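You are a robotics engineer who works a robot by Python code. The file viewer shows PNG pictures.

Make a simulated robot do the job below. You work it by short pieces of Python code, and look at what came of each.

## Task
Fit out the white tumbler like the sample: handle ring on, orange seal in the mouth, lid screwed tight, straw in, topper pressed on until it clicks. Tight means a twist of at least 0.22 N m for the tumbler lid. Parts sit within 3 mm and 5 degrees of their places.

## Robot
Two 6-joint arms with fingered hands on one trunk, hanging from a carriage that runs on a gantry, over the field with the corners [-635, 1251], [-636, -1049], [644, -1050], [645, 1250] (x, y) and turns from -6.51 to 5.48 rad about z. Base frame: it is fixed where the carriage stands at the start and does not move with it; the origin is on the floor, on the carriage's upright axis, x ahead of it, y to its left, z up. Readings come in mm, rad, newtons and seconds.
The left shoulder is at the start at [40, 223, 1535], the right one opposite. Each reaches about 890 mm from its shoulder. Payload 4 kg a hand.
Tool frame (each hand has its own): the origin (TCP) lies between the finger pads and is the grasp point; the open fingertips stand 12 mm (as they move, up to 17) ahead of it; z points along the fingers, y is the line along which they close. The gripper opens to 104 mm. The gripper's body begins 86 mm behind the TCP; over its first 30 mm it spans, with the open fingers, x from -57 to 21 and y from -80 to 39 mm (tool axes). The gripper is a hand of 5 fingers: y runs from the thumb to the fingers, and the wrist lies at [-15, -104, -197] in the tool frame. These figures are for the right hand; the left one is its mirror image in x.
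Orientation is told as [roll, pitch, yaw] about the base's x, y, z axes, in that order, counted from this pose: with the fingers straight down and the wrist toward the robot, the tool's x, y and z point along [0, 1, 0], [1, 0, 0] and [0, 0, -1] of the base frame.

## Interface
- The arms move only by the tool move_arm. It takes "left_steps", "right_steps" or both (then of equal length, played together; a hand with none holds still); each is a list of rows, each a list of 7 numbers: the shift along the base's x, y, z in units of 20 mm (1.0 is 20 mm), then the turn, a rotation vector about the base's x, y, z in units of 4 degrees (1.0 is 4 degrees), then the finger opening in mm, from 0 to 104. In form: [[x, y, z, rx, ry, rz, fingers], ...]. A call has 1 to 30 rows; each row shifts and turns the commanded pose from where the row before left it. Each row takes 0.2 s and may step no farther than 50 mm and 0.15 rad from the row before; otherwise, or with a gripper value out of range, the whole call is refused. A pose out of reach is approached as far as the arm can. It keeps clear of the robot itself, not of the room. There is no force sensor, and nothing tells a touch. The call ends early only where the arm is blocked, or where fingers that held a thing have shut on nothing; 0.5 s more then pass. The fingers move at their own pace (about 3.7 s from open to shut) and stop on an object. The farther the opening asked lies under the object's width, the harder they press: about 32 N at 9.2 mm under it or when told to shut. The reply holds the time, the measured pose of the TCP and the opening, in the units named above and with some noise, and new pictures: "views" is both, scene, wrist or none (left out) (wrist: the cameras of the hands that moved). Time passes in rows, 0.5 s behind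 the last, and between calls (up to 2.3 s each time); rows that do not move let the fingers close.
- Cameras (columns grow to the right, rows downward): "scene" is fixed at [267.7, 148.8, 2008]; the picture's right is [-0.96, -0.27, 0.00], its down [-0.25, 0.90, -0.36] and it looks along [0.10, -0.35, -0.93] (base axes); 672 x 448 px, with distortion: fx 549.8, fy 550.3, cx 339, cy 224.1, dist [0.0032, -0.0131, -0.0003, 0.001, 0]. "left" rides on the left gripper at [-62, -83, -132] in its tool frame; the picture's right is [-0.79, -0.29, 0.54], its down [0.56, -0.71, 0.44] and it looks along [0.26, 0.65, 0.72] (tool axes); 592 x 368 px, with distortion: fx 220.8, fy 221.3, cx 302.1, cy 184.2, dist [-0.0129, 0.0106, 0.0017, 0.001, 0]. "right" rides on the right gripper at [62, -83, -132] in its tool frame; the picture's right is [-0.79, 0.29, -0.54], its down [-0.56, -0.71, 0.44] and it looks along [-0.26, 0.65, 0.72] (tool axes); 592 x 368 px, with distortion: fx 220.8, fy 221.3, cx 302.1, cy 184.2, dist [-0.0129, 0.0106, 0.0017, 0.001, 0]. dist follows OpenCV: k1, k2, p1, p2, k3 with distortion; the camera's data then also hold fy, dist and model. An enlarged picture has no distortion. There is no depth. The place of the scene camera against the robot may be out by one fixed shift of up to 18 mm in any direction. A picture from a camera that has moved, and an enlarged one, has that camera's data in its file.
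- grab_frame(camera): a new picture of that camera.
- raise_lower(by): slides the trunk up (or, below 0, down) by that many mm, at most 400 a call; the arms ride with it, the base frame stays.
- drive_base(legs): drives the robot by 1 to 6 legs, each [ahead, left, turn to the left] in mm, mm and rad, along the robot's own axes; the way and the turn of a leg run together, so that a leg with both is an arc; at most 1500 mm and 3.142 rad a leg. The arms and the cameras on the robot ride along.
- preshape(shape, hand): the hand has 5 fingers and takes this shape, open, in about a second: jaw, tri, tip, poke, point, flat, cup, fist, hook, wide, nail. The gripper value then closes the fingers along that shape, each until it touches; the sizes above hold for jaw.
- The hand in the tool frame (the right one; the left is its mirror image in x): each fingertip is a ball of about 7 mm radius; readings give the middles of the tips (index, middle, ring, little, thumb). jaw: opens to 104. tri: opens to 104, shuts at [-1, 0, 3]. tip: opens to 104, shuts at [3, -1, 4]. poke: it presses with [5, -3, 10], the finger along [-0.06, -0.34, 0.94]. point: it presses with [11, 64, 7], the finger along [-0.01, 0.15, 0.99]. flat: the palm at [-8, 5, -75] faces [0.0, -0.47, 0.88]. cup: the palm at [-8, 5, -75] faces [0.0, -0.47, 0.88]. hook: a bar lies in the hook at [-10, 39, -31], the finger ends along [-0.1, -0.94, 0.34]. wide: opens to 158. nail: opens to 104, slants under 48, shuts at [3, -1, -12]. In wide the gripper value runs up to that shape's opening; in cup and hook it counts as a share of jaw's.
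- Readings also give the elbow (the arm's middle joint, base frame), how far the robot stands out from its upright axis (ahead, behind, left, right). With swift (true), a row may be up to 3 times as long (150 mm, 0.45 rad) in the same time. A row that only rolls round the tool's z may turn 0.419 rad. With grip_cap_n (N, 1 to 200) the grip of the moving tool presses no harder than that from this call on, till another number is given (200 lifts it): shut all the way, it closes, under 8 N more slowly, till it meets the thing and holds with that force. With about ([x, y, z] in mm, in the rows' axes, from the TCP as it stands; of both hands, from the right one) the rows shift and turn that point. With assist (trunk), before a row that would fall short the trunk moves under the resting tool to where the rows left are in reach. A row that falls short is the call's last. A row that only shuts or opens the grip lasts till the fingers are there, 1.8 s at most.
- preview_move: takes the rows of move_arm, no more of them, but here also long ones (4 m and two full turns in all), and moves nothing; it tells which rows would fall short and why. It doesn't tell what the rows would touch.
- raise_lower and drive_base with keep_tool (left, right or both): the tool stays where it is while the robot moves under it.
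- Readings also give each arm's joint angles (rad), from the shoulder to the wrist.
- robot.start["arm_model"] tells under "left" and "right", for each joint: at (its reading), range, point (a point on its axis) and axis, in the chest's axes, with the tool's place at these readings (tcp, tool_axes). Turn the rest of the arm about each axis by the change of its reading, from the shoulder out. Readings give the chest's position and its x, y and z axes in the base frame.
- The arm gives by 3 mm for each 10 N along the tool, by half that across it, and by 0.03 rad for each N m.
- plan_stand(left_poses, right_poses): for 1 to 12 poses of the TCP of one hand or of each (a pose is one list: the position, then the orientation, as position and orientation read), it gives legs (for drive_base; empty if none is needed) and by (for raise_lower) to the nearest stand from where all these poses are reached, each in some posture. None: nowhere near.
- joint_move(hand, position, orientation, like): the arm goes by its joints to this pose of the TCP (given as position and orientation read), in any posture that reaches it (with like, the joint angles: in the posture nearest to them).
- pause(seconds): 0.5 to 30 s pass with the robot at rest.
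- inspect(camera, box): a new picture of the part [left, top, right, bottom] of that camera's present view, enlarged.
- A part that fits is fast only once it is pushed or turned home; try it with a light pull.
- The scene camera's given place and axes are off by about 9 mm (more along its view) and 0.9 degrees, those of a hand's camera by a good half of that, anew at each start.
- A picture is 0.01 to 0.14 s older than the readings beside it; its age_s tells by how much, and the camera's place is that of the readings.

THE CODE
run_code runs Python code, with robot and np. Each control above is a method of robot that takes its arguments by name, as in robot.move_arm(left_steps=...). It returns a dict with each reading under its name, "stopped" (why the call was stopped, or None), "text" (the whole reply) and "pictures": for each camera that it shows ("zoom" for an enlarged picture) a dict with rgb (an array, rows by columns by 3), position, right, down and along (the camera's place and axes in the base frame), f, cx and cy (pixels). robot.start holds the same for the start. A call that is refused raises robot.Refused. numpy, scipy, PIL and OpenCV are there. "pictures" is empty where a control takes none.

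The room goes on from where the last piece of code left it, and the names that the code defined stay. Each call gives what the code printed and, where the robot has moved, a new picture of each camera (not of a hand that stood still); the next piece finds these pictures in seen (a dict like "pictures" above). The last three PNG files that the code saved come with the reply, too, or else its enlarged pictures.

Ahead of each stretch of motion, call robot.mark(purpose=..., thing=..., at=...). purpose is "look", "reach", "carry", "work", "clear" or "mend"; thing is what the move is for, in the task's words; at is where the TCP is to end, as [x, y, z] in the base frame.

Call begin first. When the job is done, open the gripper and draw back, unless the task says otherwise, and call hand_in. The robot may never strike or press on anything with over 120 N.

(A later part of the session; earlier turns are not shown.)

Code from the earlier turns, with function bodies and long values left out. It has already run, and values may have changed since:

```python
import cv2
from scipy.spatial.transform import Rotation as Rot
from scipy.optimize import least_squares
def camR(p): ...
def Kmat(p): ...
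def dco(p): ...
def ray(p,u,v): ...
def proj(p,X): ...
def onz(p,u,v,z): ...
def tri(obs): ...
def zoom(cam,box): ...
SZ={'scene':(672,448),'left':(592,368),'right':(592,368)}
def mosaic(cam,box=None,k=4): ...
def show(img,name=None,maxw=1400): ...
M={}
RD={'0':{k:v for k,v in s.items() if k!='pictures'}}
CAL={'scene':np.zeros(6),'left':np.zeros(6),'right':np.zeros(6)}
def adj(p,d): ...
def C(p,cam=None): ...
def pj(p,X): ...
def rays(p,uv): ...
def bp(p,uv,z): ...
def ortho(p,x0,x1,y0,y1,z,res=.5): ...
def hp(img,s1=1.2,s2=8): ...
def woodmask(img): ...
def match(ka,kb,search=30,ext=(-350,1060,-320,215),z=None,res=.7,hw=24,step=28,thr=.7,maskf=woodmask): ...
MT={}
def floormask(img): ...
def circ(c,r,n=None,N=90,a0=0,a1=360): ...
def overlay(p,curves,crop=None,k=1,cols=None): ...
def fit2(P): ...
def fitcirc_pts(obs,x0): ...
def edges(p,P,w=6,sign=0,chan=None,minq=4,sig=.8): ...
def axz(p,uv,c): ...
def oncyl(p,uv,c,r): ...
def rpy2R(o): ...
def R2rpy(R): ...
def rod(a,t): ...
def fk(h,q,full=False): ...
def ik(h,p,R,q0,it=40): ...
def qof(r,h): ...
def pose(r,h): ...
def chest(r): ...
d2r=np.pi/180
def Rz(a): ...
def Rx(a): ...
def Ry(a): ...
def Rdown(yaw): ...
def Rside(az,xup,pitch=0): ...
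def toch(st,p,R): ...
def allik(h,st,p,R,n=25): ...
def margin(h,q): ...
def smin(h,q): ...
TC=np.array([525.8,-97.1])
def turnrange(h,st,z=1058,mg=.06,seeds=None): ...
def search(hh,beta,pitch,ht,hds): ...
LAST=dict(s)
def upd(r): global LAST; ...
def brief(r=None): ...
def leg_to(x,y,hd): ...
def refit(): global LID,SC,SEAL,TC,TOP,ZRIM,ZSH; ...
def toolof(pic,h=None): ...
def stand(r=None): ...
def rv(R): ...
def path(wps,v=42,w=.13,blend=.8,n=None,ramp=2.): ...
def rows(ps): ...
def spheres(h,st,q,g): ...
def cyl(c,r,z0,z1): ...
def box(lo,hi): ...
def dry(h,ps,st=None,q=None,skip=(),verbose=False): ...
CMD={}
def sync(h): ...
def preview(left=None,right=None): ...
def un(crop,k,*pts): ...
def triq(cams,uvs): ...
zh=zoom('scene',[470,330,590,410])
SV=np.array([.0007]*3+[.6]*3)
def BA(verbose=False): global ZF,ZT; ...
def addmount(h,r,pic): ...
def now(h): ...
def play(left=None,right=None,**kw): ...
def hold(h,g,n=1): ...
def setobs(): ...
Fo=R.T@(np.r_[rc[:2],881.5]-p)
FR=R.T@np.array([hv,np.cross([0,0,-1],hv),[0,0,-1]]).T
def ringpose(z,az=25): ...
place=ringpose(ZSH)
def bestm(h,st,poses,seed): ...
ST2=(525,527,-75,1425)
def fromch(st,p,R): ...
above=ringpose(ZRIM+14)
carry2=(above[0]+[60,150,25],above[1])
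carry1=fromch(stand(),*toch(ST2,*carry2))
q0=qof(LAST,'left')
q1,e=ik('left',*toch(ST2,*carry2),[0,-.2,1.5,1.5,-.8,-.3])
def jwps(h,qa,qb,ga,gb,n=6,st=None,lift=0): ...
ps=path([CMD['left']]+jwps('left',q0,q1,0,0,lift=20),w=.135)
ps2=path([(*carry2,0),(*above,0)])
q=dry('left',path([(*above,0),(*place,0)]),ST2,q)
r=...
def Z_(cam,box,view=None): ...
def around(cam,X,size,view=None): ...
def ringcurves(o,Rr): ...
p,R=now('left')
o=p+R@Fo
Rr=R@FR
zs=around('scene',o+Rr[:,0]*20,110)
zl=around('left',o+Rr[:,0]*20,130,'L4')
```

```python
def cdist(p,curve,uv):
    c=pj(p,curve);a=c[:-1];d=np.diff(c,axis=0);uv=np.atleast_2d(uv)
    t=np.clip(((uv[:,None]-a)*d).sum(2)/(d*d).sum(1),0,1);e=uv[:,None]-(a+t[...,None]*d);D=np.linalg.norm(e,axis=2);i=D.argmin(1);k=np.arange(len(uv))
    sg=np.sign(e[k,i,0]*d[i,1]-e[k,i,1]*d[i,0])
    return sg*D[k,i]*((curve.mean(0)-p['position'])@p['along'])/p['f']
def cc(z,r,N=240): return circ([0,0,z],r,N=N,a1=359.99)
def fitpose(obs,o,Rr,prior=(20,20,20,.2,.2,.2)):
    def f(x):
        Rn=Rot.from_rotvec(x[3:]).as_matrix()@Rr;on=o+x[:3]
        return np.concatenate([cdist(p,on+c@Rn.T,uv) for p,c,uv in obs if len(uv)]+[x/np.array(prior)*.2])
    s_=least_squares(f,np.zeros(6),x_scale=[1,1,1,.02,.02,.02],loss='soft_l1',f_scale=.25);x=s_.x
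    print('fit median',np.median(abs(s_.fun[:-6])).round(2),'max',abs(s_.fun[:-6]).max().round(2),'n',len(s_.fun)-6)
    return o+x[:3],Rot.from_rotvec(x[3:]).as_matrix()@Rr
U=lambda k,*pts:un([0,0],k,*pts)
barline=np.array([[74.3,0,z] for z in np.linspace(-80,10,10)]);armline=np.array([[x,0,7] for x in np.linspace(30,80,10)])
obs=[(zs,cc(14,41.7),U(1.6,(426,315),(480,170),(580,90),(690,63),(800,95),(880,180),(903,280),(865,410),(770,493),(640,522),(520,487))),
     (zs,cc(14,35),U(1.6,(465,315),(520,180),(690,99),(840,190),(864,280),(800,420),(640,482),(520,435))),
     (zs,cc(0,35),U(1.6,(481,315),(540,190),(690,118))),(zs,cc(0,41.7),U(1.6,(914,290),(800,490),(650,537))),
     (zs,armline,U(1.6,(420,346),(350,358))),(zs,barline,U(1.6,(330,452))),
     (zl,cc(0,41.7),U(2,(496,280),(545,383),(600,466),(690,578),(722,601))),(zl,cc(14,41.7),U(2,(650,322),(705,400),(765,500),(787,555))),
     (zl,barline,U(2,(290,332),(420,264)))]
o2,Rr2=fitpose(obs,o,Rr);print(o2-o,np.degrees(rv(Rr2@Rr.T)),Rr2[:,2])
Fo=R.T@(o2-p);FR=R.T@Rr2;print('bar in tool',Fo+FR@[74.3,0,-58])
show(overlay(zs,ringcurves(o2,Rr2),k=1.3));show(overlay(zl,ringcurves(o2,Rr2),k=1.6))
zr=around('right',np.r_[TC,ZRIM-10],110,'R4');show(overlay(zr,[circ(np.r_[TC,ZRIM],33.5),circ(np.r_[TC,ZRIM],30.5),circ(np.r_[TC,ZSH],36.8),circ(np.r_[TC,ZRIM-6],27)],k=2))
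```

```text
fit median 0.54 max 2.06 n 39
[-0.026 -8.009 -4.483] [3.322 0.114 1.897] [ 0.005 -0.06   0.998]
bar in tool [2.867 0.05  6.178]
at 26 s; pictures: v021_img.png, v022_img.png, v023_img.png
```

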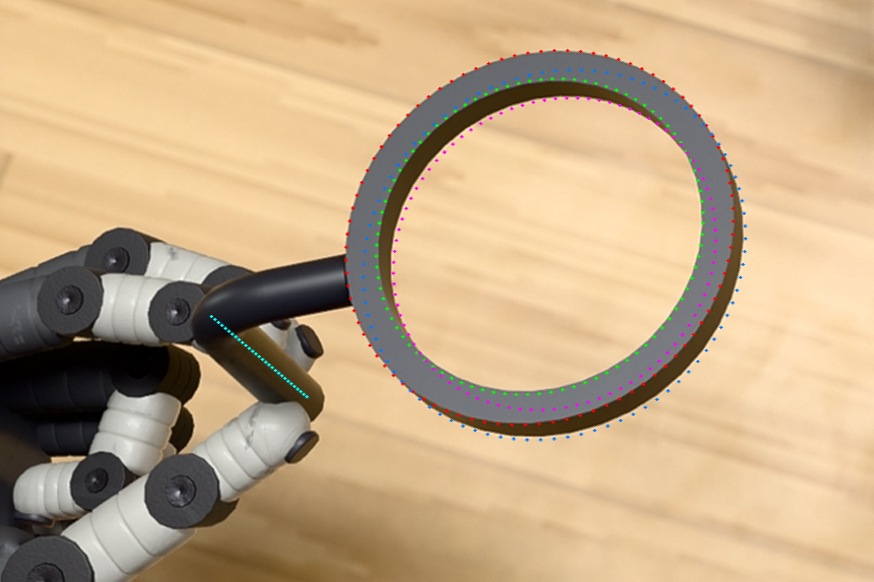

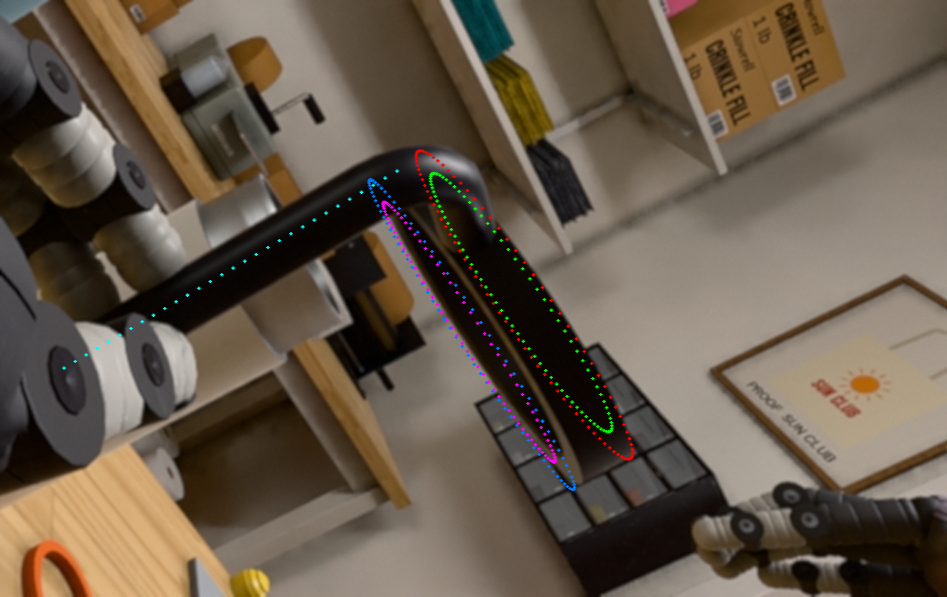

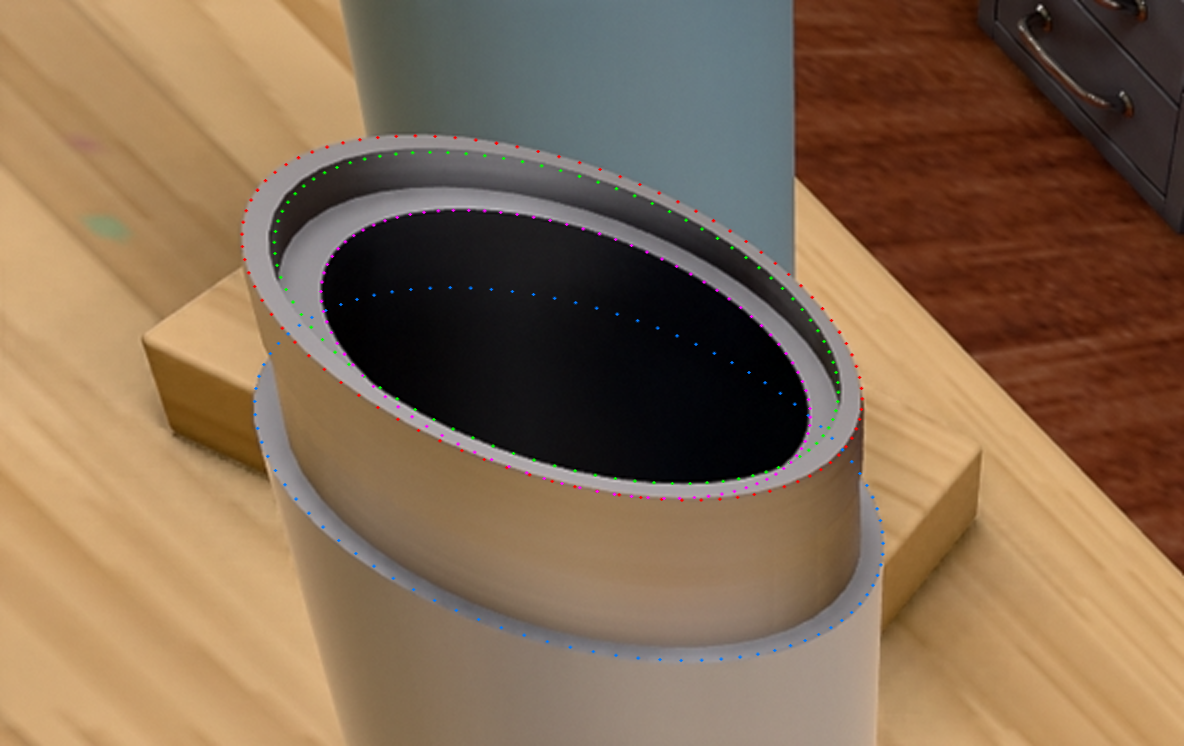

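```python
for th,rb in((12,74.3),(12,72.5),(11,72.5)):
    ob=[(a,(c*[1,1,th/14] if len(c)>10 or c[0,0]<40 else c*[rb/74.3,1,1]),u) for a,c,u in obs]
    o2,Rr2=fitpose(ob,o,Rr);print(th,rb,o2-o,np.degrees(rv(Rr2@Rr.T)))
ob=[(a,(c*[1,1,12/14] if len(c)>10 or c[0,0]<40 else c*[73.5/74.3,1,1]),u) for a,c,u in obs]
o2,Rr2=fitpose(ob,o,Rr);Fo=R.T@(o2-p);FR=R.T@Rr2
def ringcurves(o,Rr): 
    n=Rr[:,2];return [circ(o+n*12,41.7,n),circ(o+n*12,35,n),circ(o,41.7,n),circ(o,35,n),o+Rr[:,0]*73.5+np.outer(np.linspace(-74,0,30),n)]
above=ringpose(ZRIM+9);place=ringpose(ZSH)
ps=path([CMD['left'],(above[0]+[8,20,10],above[1],0),(*above,0,.5)],v=36)
q=dry('left',ps);dry('left',path([(*above,0),(*place,0)]),q=q);preview(left=ps+[(*place,0)])
```

```text
fit median 0.41 max 1.6 n 39
12 74.3 [ 0.051 -8.026 -3.349] [ 4.25  -0.33   1.889]
fit median 0.37 max 1.94 n 39
12 72.5 [ 0.276 -7.912 -3.536] [ 4.563 -0.49   1.904]
fit median 0.32 max 1.92 n 39
11 72.5 [ 0.247 -7.978 -2.982] [ 5.322 -0.556  1.825]
fit median 0.31 max 1.81 n 39
left 7 rows; ik err 0.0001 margin 0.22 dq 0.18 q [ 0.34 -0.17  0.95  2.02 -0.76 -0.59] {'table': (39.7, 'wrist', 7), 'tumbler': (30.8, 'middle', 7)}
left 2 rows; ik err 0.0021 margin 0.23 dq 0.42 q [ 0.59 -0.13  0.34  2.33 -0.97 -0.98] {'tumbler': (30.8, 'middle', 1), 'table': (4.1, 'wrist', 2), 'board': (48.2, 'kn', 2)}
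every row is in reach
left fingertips at the last pose, as now bent (base frame): [[594.0, -73.0, 982.0], [592.0, -74.0, 966.0], [645.0, -35.0, 936.0], [646.0, -32.0, 919.0], [585.0, -55.0, 973.0]]
at 26 s; pictures: scene
```

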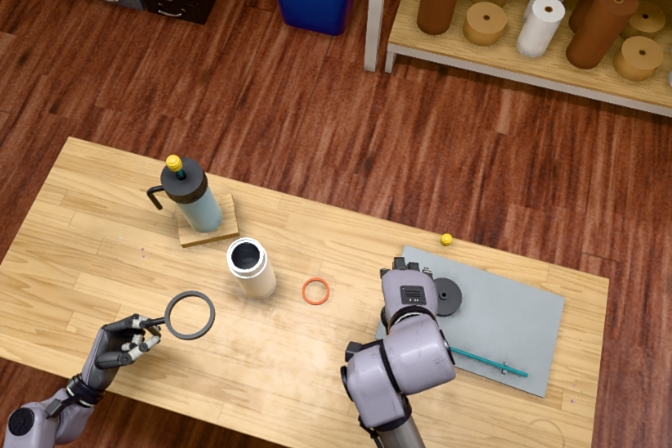

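```python
def ringpose(z,az=25,tilt=np.eye(3)):
    R=tilt@Rz(az)@FR.T;return np.r_[TC,z]-R@Fo,R
TL=Rx(-2.8)
above=ringpose(ZRIM+9,25,TL);place=ringpose(ZSH+1.5,25,TL)
ps=path([CMD['left'],(above[0]+[8,20,10],above[1],0),(*above,0,.5)],v=36)
q=dry('left',ps);dry('left',path([(*above,0),(*place,0)]),q=q)
r=play(left=ps)
p,R=now('left');o=p+R@Fo;Rr=R@FR;print(o,r['left_fingertips'])
zs=around('scene',o+Rr[:,0]*15,110);zl=around('left',o+Rr[:,0]*10-[0,0,15],130);zr=around('right',o+Rr[:,0]*10-[0,0,10],120)
tc=[circ(np.r_[TC,ZRIM],33.5),circ(np.r_[TC,ZSH],36.8)]
show(overlay(zs,ringcurves(o,Rr)+tc[:1],k=1.6));show(overlay(zl,ringcurves(o,Rr)+tc,k=2));show(overlay(zr,ringcurves(o,Rr)+tc,k=2))
```

```text
left 8 rows; ik err 0.0001 margin 0.24 dq 0.18 q [ 0.41 -0.16  0.79  2.16 -0.84 -0.75] {'table': (29.5, 'wrist', 8), 'tumbler': (29.8, 'middle', 8)}
left 2 rows; ik err 0.0575 margin 0.25 dq 0.29 q [ 0.56 -0.13  0.4   2.35 -0.98 -1.  ] {'tumbler': (29.8, 'middle', 0), 'table': (4.1, 'wrist', 2), 'board': (53.0, 'kn', 2)}
left at [ 593.6  -66.5 1009.1] err [ 1.32  0.3  -0.09] rot err mrad [2.4 1.4 0.7] open 6.4 q [ 0.408 -0.155  0.789  2.161 -0.834 -0.75 ]
t 28.1 stopped None chest [506.8, 524.8, 1425.1] {"left joints allow a turn about the tool's z of": [0.0, 0.0]}
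[ 521.25   -97.067 1069.21 ] [[-6.1, 8.9, 3.3], [9.4, 8.1, 2.8], [26.4, -4.3, -66.5], [43.2, -7.0, -71.5], [0.0, -11.2, 3.0]]
at 28 s; pictures: scene, left, v024_img.png, v025_img.png, v026_img.png
```

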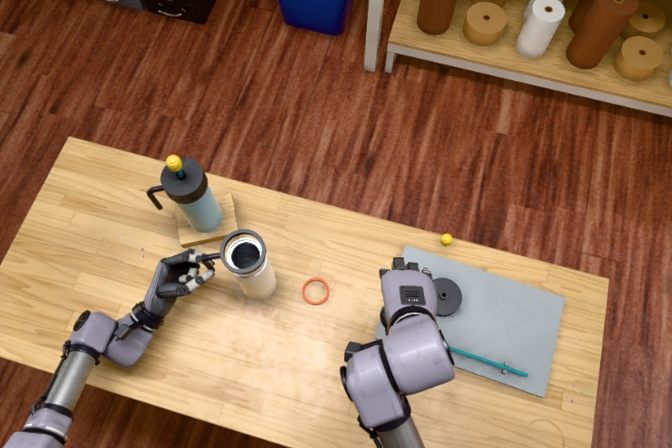

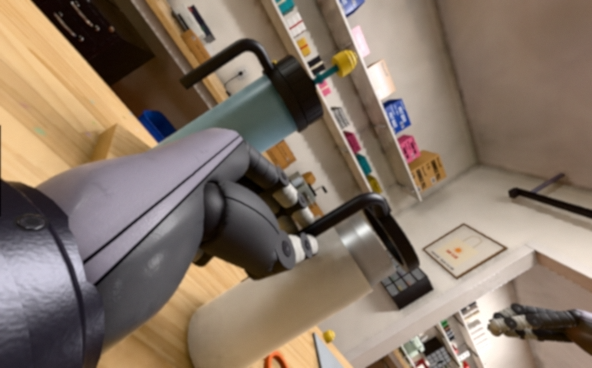

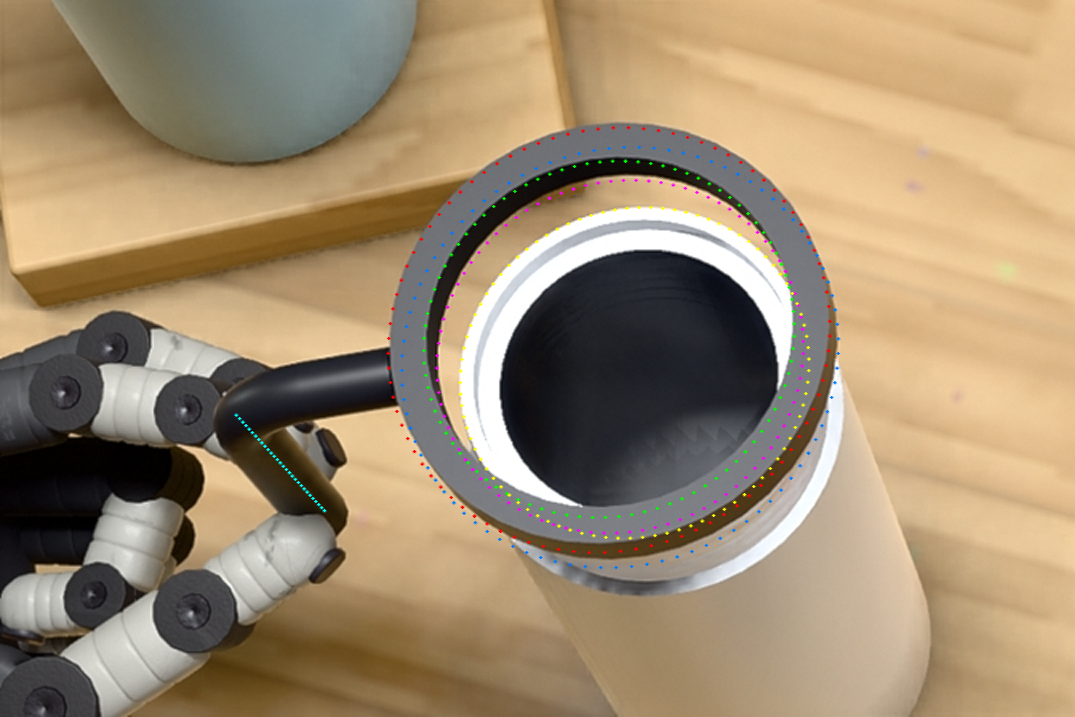

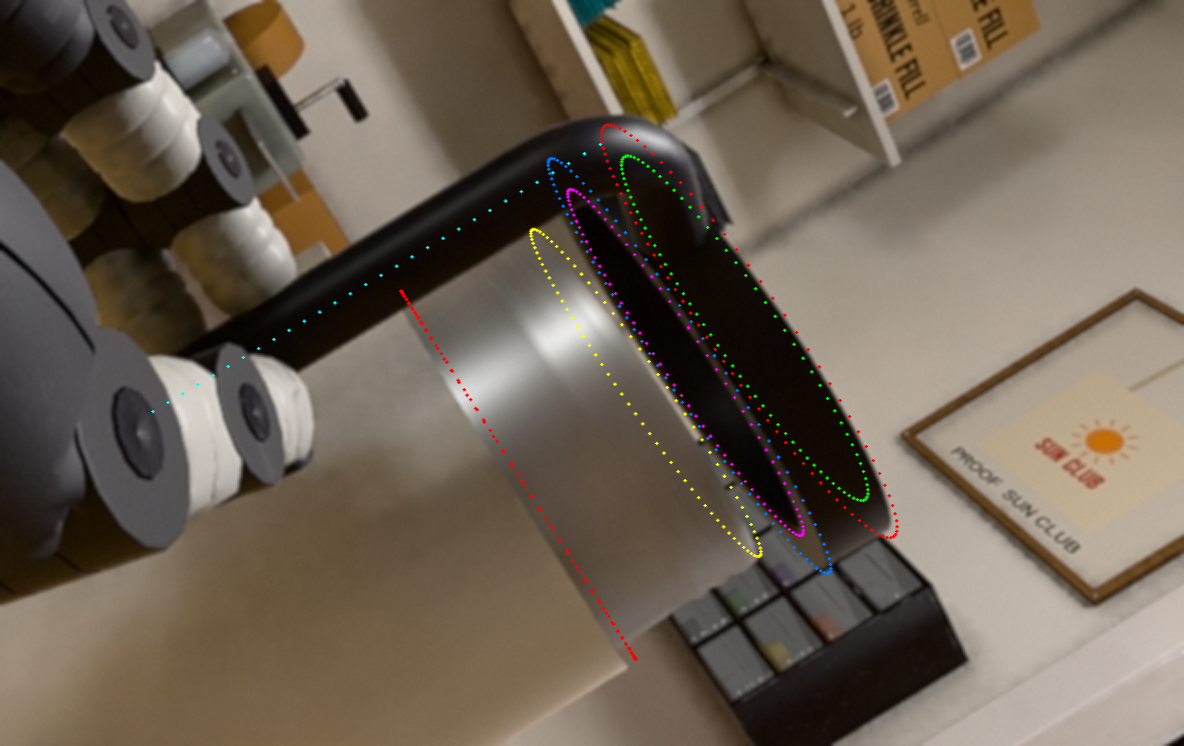

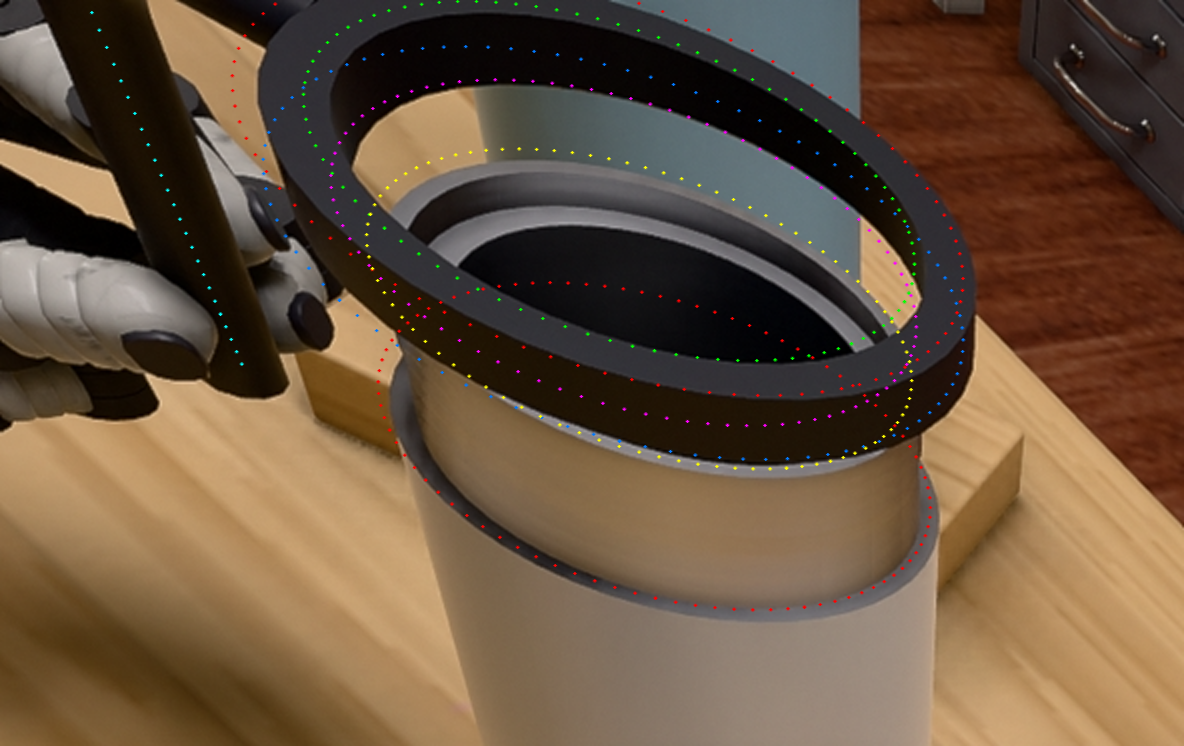

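```python
def usepose(z,view):
    c=C(M[view]);z=dict(z);z.update({k:c[k] for k in('position','right','down','along')});return z
def regcam(z,items):
    f=lambda x:np.concatenate([cdist(adj(z,x*SV),c,uv)/.15 for c,uv in items if len(uv)]+[x])
    s_=least_squares(f,np.zeros(6),loss='soft_l1',f_scale=2);print('reg',(s_.x*SV*[1e3,1e3,1e3,1,1,1]).round(2),'median',(np.median(abs(s_.fun[:-6]))*.15).round(2));return adj(z,s_.x*SV)
zr2=usepose(zr,'R4')
W_=lambda z,r:cc(z,r)+np.r_[TC,0]
zr2=regcam(zr2,[(W_(ZRIM,33.5),U(2,(400,203),(540,160),(700,190),(830,270),(760,478),(600,449))),(W_(ZSH,36.85),U(2,(390,400),(440,492),(600,590),(770,621),(900,585),(939,510)))])
obs=[(zs,cc(12,41.7),U(1.6,(391,350),(440,215),(530,143),(625,123),(740,157),(810,240),(829,320),(790,450),(700,522),(600,542),(480,503))),
     (zs,cc(12,35),U(1.6,(426,345),(480,222),(620,158),(760,225),(794,320),(740,450),(600,507),(480,458))),
     (zs,armline*[1,1,6/7],U(1.6,(385,377),(320,387))),
     (zr2,cc(12,41.7),U(2,(258,90),(290,177),(400,279),(600,374),(790,400),(930,363),(975,290),(930,190),(780,67))),
     (zr2,cc(12,35),U(2,(330,100),(380,30),(480,12),(650,42),(820,140),(922,270),(880,343),(760,364),(600,332),(420,243))),
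     (zr2,cc(0,41.7),U(2,(400,338),(600,432),(780,465),(920,433))),(zr2,barline*[73.5/74.3,1,1],U(2,(118,50),(225,310)))]
o2,Rr2=fitpose(obs,o,Rr);print(o2-np.r_[TC,ZRIM],'normal',Rr2[:,2],'az',np.degrees(np.arctan2(Rr2[1,0],Rr2[0,0])))
show(overlay(zs,ringcurves(o2,Rr2),k=1.3));show(overlay(zl,ringcurves(o2,Rr2)+tc,k=1.5));show(overlay(zr2,ringcurves(o2,Rr2)+tc,k=1.5))
pc,Rc,_=CMD['left'];Fo=Rc.T@(o2-pc);FR=Rc.T@Rr2
for a in(0,2,3):
    pl=ringpose(ZSH+1,25,rod([np.sin(53*d2r),-np.cos(53*d2r),0],a*d2r));dry('left',path([CMD['left'],(*pl,0)]))
```

```text
reg [-0.01  0.35  0.12 -0.44 -0.24 -0.56] median 0.22
fit median 0.31 max 1.98 n 46
[ 1.306 -0.581  9.628] normal [0.012 0.025 1.   ] az 25.066654917217576
left 2 rows; ik err 0.0161 margin 0.22 dq 0.34 q [ 0.62 -0.13  0.26  2.36 -1.02 -1.04] {'tumbler': (29.8, 'middle', 0), 'table': (5.6, 'wrist', 2), 'board': (50.6, 'kn', 2)}
left 2 rows; ik err 0.0001 margin 0.25 dq 0.10 q [ 0.47 -0.14  0.61  2.2  -0.86 -0.85] {'tumbler': (29.8, 'middle', 0), 'table': (11.3, 'wrist', 2), 'board': (50.5, 'kn', 2)}
left 2 rows; ik err 0.0001 margin 0.25 dq 0.03 q [ 0.42 -0.15  0.72  2.13 -0.82 -0.77] {'tumbler': (29.8, 'middle', 0), 'table': (16.4, 'wrist', 2), 'board': (52.4, 'kn', 2)}
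at 28 s; pictures: v027_img.png, v028_img.png, v029_img.png
```

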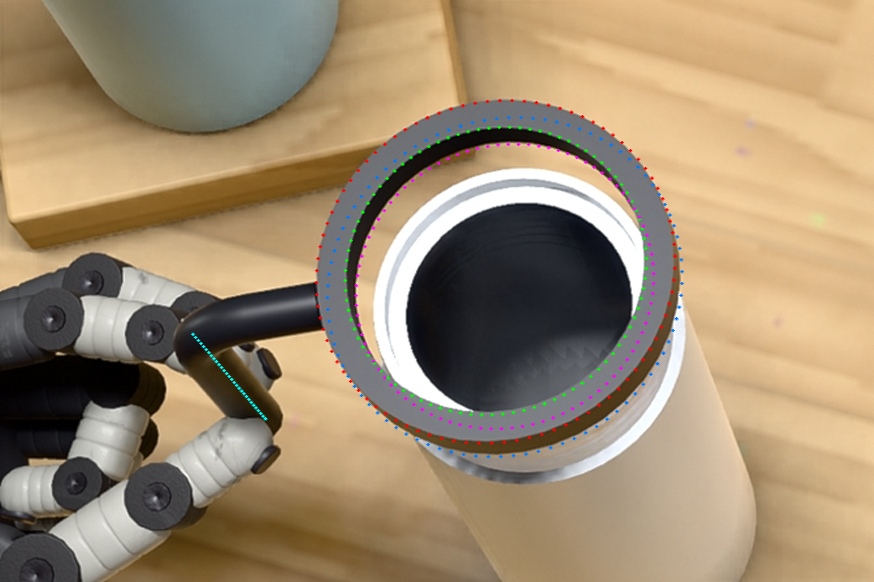

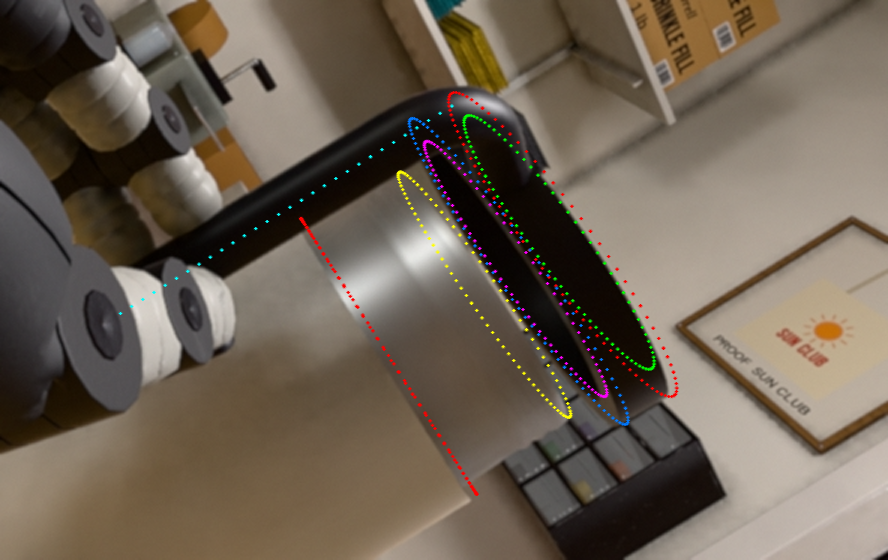

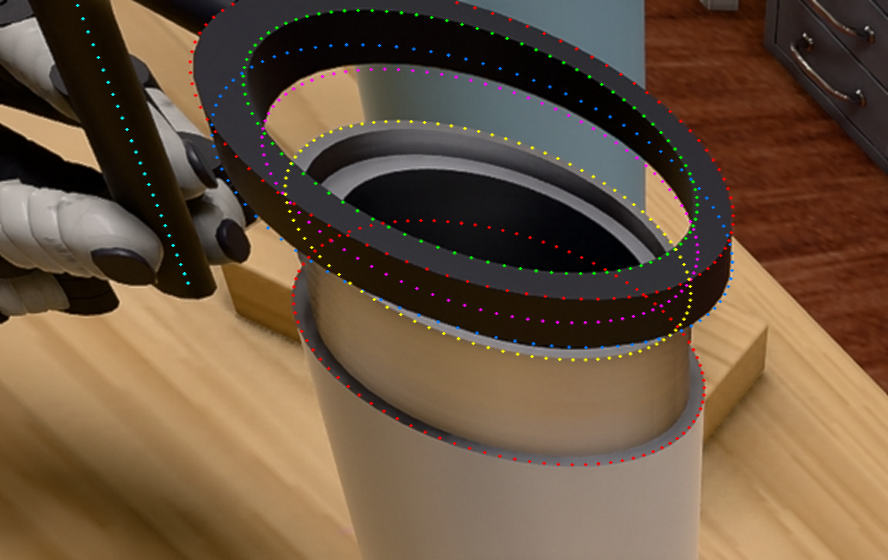

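```python
TL=rod([np.sin(53*d2r),-np.cos(53*d2r),0],2.3*d2r)
w1=ringpose(ZRIM+4,25,TL);w2=ringpose(ZRIM-5,25,TL);w3=ringpose(ZSH+.5,25,TL)
ps=path([CMD['left'],(*w1,0,.3),(*w2,0,.4),(*w3,0)],v=9,blend=.4,ramp=1.)
dry('left',ps)
r=play(left=ps)
p,R=now('left');o=CMD['left'][0]+CMD['left'][1]@Fo;Rr=CMD['left'][1]@FR
zs=around('scene',o+Rr[:,0]*15,110);zl=around('left',o+Rr[:,0]*10,130);zr=usepose(around('right',o+Rr[:,0]*10,130),'R4')
show(overlay(zs,tc[:1],k=1.3));show(overlay(zl,tc,k=1.6));show(overlay(zr,tc,k=1.6))
```

```text
left 8 rows; ik err 0.0000 margin 0.23 dq 0.10 q [ 0.46 -0.14  0.64  2.18 -0.85 -0.83] {'tumbler': (29.8, 'middle', 0), 'table': (12.3, 'wrist', 8), 'board': (50.7, 'kn', 8)}
left at [593.5 -63.1 978.8] err [ 0.34 -0.16  1.38] rot err mrad [-0.4 -1.3 -1.7] open 6.4 q [ 0.447 -0.143  0.665  2.166 -0.843 -0.808]
t 30.3 stopped None chest [506.8, 524.8, 1425.1] {"left joints allow a turn about the tool's z of": [0.0, 0.0]}
at 30 s; pictures: scene, left, v030_img.png, v031_img.png, v032_img.png
```

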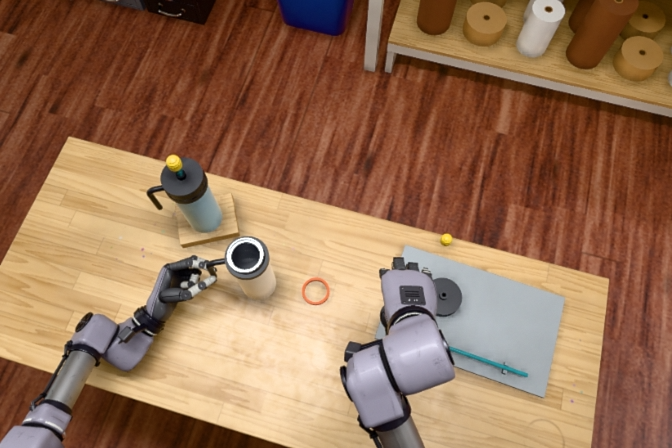

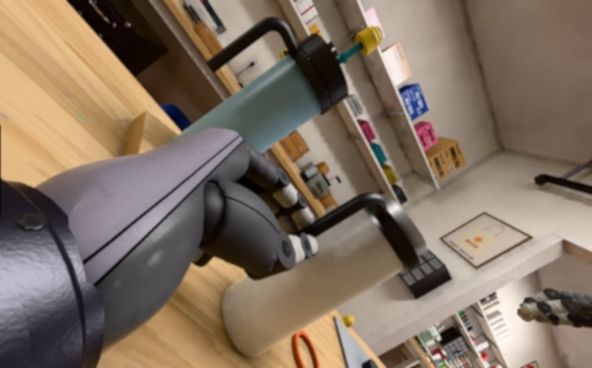

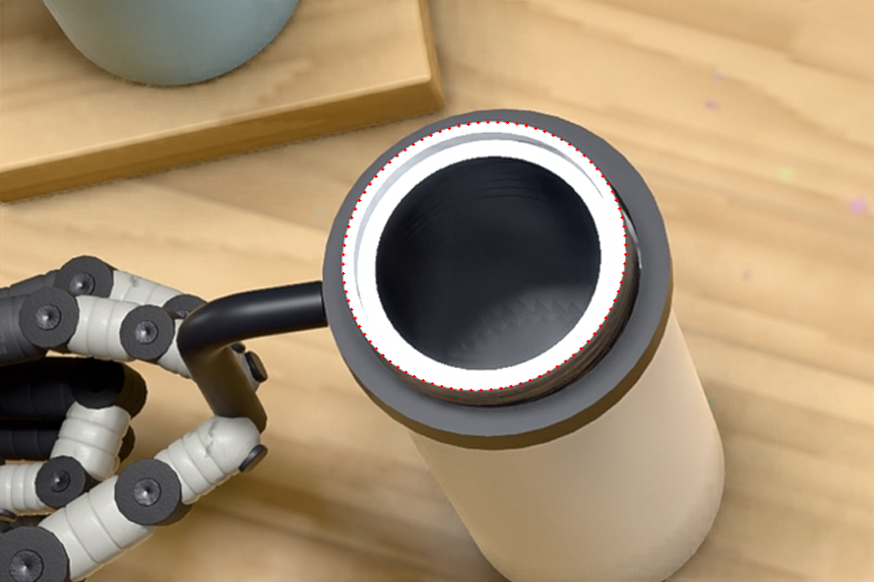

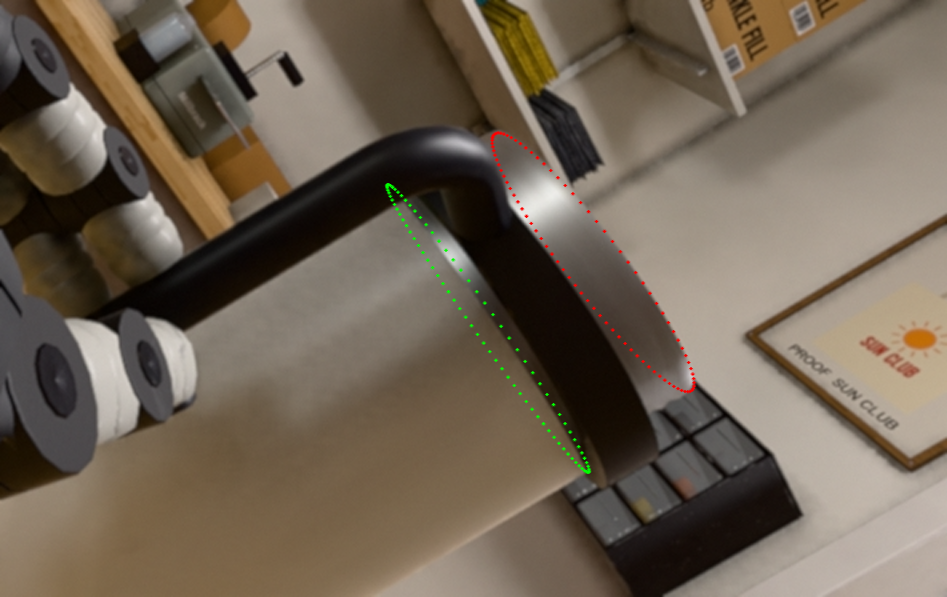

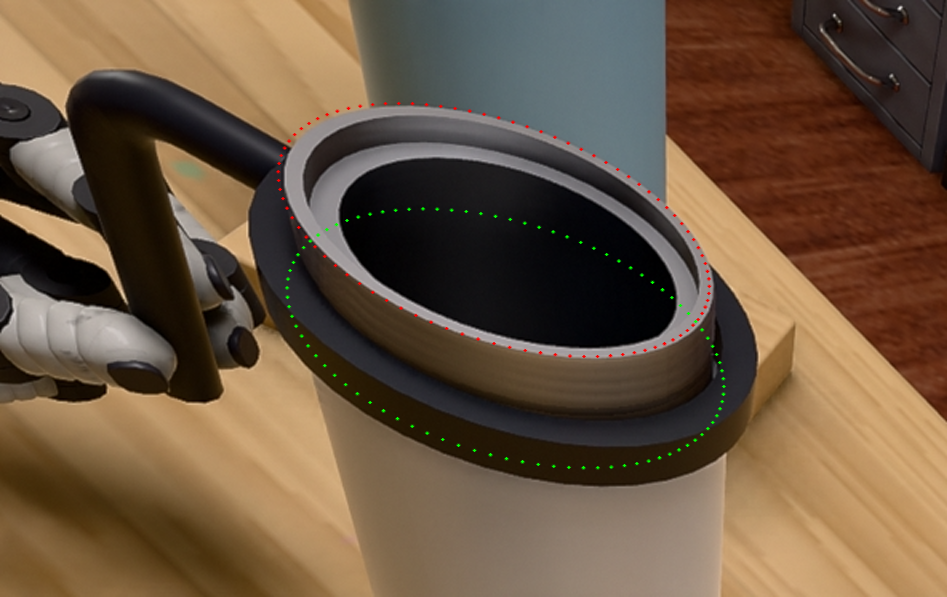

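```python
robot.mark(purpose='work',thing='handle ring',at=[float(v) for v in CMD['left'][0]-[0,0,5]])
pc,Rc,_=CMD['left']
ps=[CMD['left'],(pc+[.1,.1,-2.5],Rc,0),(pc+[.2,.2,-5],Rc,0)]
dry('left',ps);r=play(left=ps)
zs=around('scene',o+Rr[:,0]*15,110);zl=around('left',o+Rr[:,0]*10,130);zr=usepose(around('right',o+Rr[:,0]*10,130),'R4')
show(overlay(zs,tc[:1]+[circ(np.r_[TC,ZSH+11],41.5)],k=1.3));show(overlay(zl,tc,k=1.6));show(overlay(zr,tc[:1]+[circ(np.r_[TC,ZSH],41.5)],k=1.6))
```

```text
left 2 rows; ik err 0.0001 margin 0.26 dq 0.06 q [ 0.5  -0.14  0.54  2.23 -0.89 -0.89] {'tumbler': (32.2, 'middle', 0), 'table': (7.4, 'wrist', 2), 'board': (47.7, 'kn', 2)}
left at [593.7 -62.4 973.4] err [0.38 0.39 1.07] rot err mrad [-1.5 -0.7 -1. ] open 6.4 q [ 0.492 -0.136  0.555  2.222 -0.883 -0.878]
t 31.1 stopped None chest [506.7, 524.7, 1425.1] {"left joints allow a turn about the tool's z of": [0.0, 0.0]}
at 31 s; pictures: scene, left, v033_img.png, v034_img.png, v035_img.png
```

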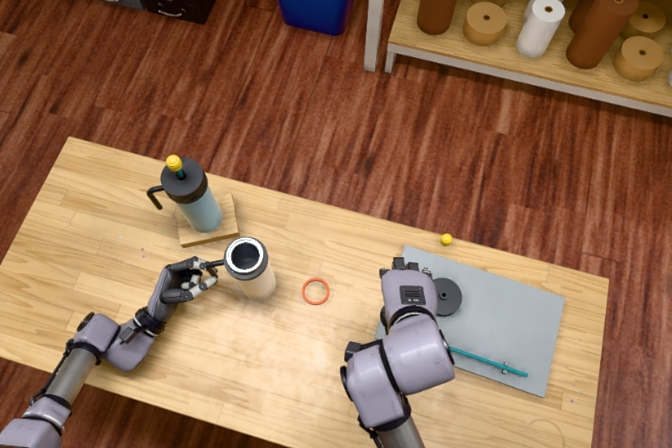

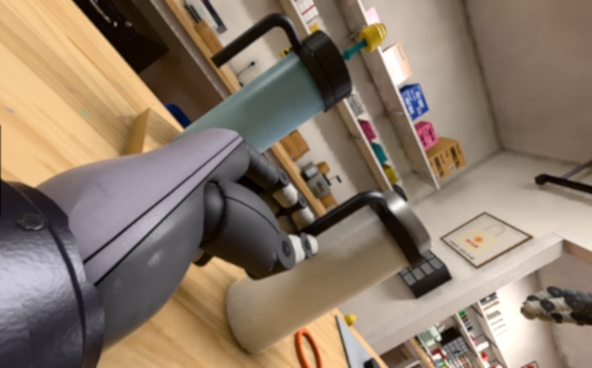

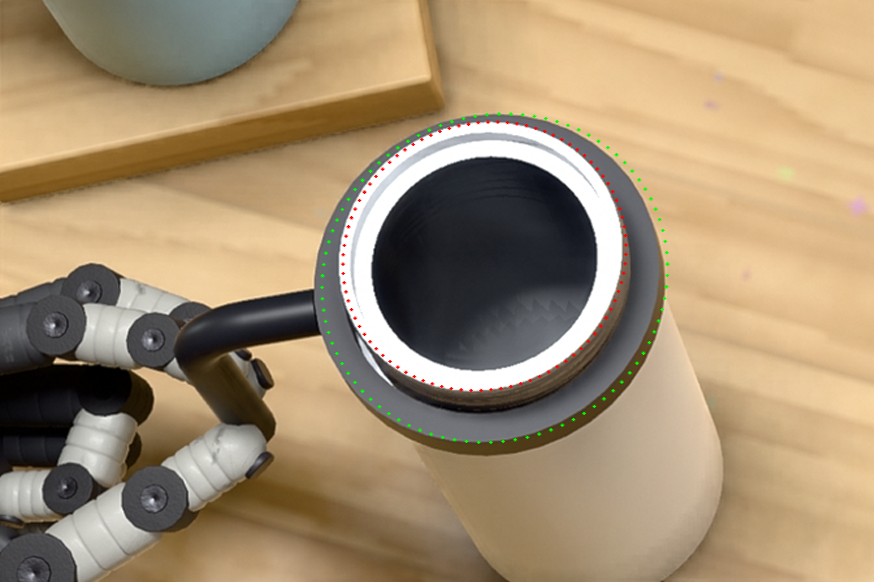

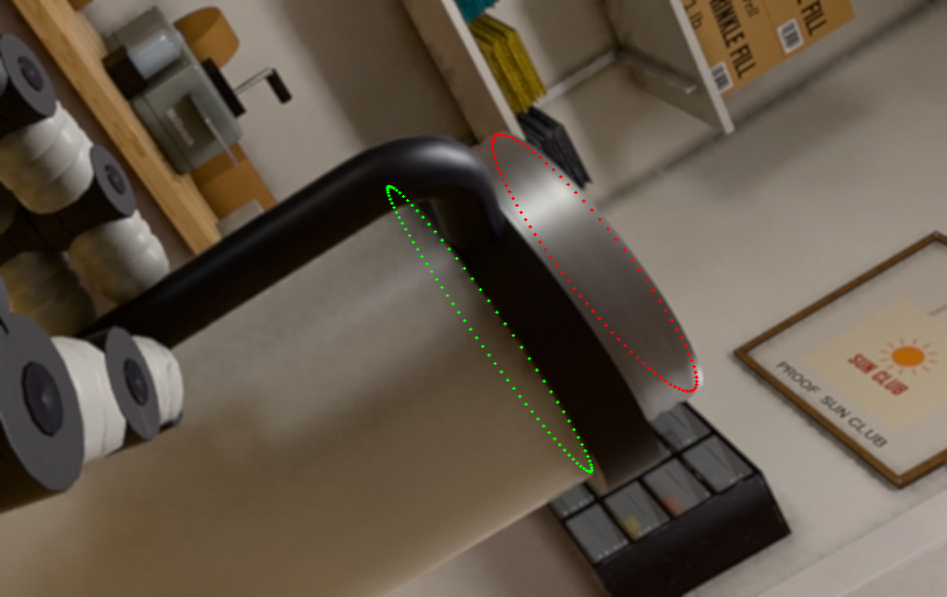

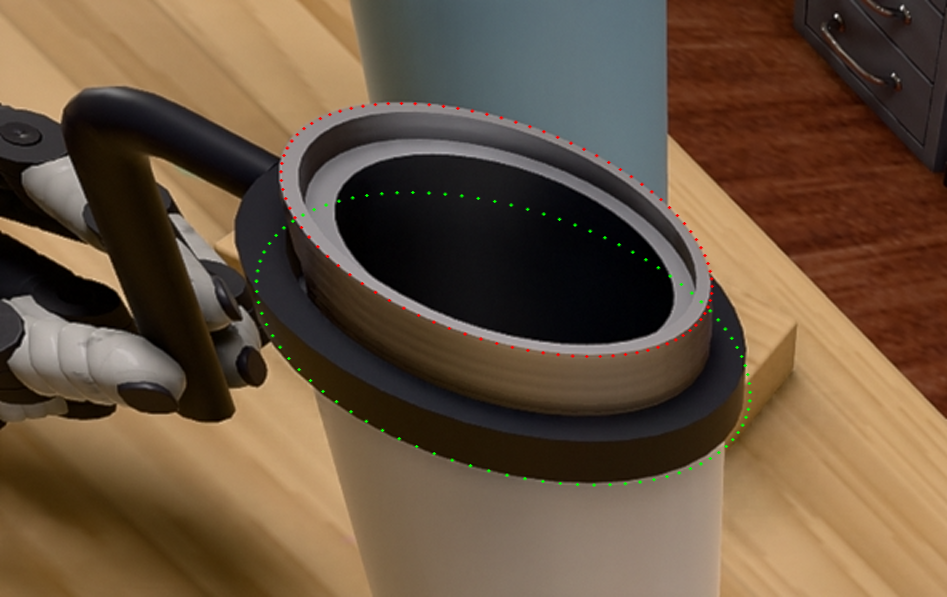

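```python
def toolortho(pic,p,R,x,ext=(-110,100,-150,50),res=.25):
    ys=np.arange(ext[0],ext[1],res);zz=np.arange(ext[2],ext[3],res);Y,Zz=np.meshgrid(ys,zz)
    uv=pj(pic,p+np.c_[np.full(Y.size,x),Y.ravel(),Zz.ravel()]@R.T).astype(np.float32).reshape(*Y.shape,2)
    return cv2.remap(pic['rgb'],uv[...,0],uv[...,1],cv2.INTER_LINEAR)
p,R=pose(RD['0'],'right');im=toolortho(C(M['S0']),p,R,8)
def dc(y,z,r,c): cv2.circle(im,(int((y+110)*4),int((z+150)*4)),int(r*4),c,1,cv2.LINE_AA)
dc(0,1,36.8,(0,255,0))
for a in(0,8,13,20): dc(-73.5*np.sin(a*d2r),1-73.5*np.cos(a*d2r)-3,6,(255,255,0))
show(im)
```

```text
at 31 s; pictures: v036_img.png
```

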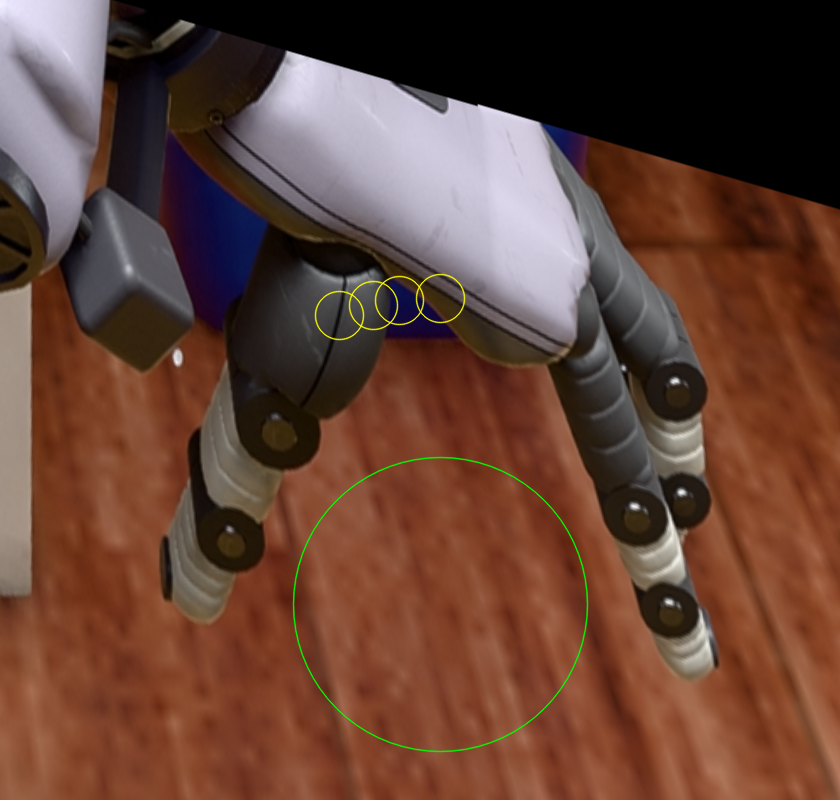

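```python
p,R=now('left');zs=around('scene',p+R@[0,-15,-55],190);v=p+R@[0,-10,-80]-zs['position'];print('view dir in tool',R.T@v/np.linalg.norm(v))
ims=[]
for pic,pp,RR,x in((zs,p,R,-10),(C(zh),*toolof(M['L3']),10)):
    im=toolortho(pic,pp,RR,x);dc(0,1,36.8,(0,255,0));v=pp+RR@[0,-10,-80]-pic['position'];print(RR.T@v/np.linalg.norm(v))
    for a in(0,8,13): dc(-73.5*np.sin(a*d2r),1-73.5*np.cos(a*d2r)-3,6,(255,255,0))
    ims.append(im)
show(np.hstack(ims),maxw=1700)
```

```text
view dir in tool [ 0.905  0.22  -0.365]
[ 0.905  0.22  -0.365]
[-0.919  0.258  0.299]
at 31 s; pictures: v037_img.png
```

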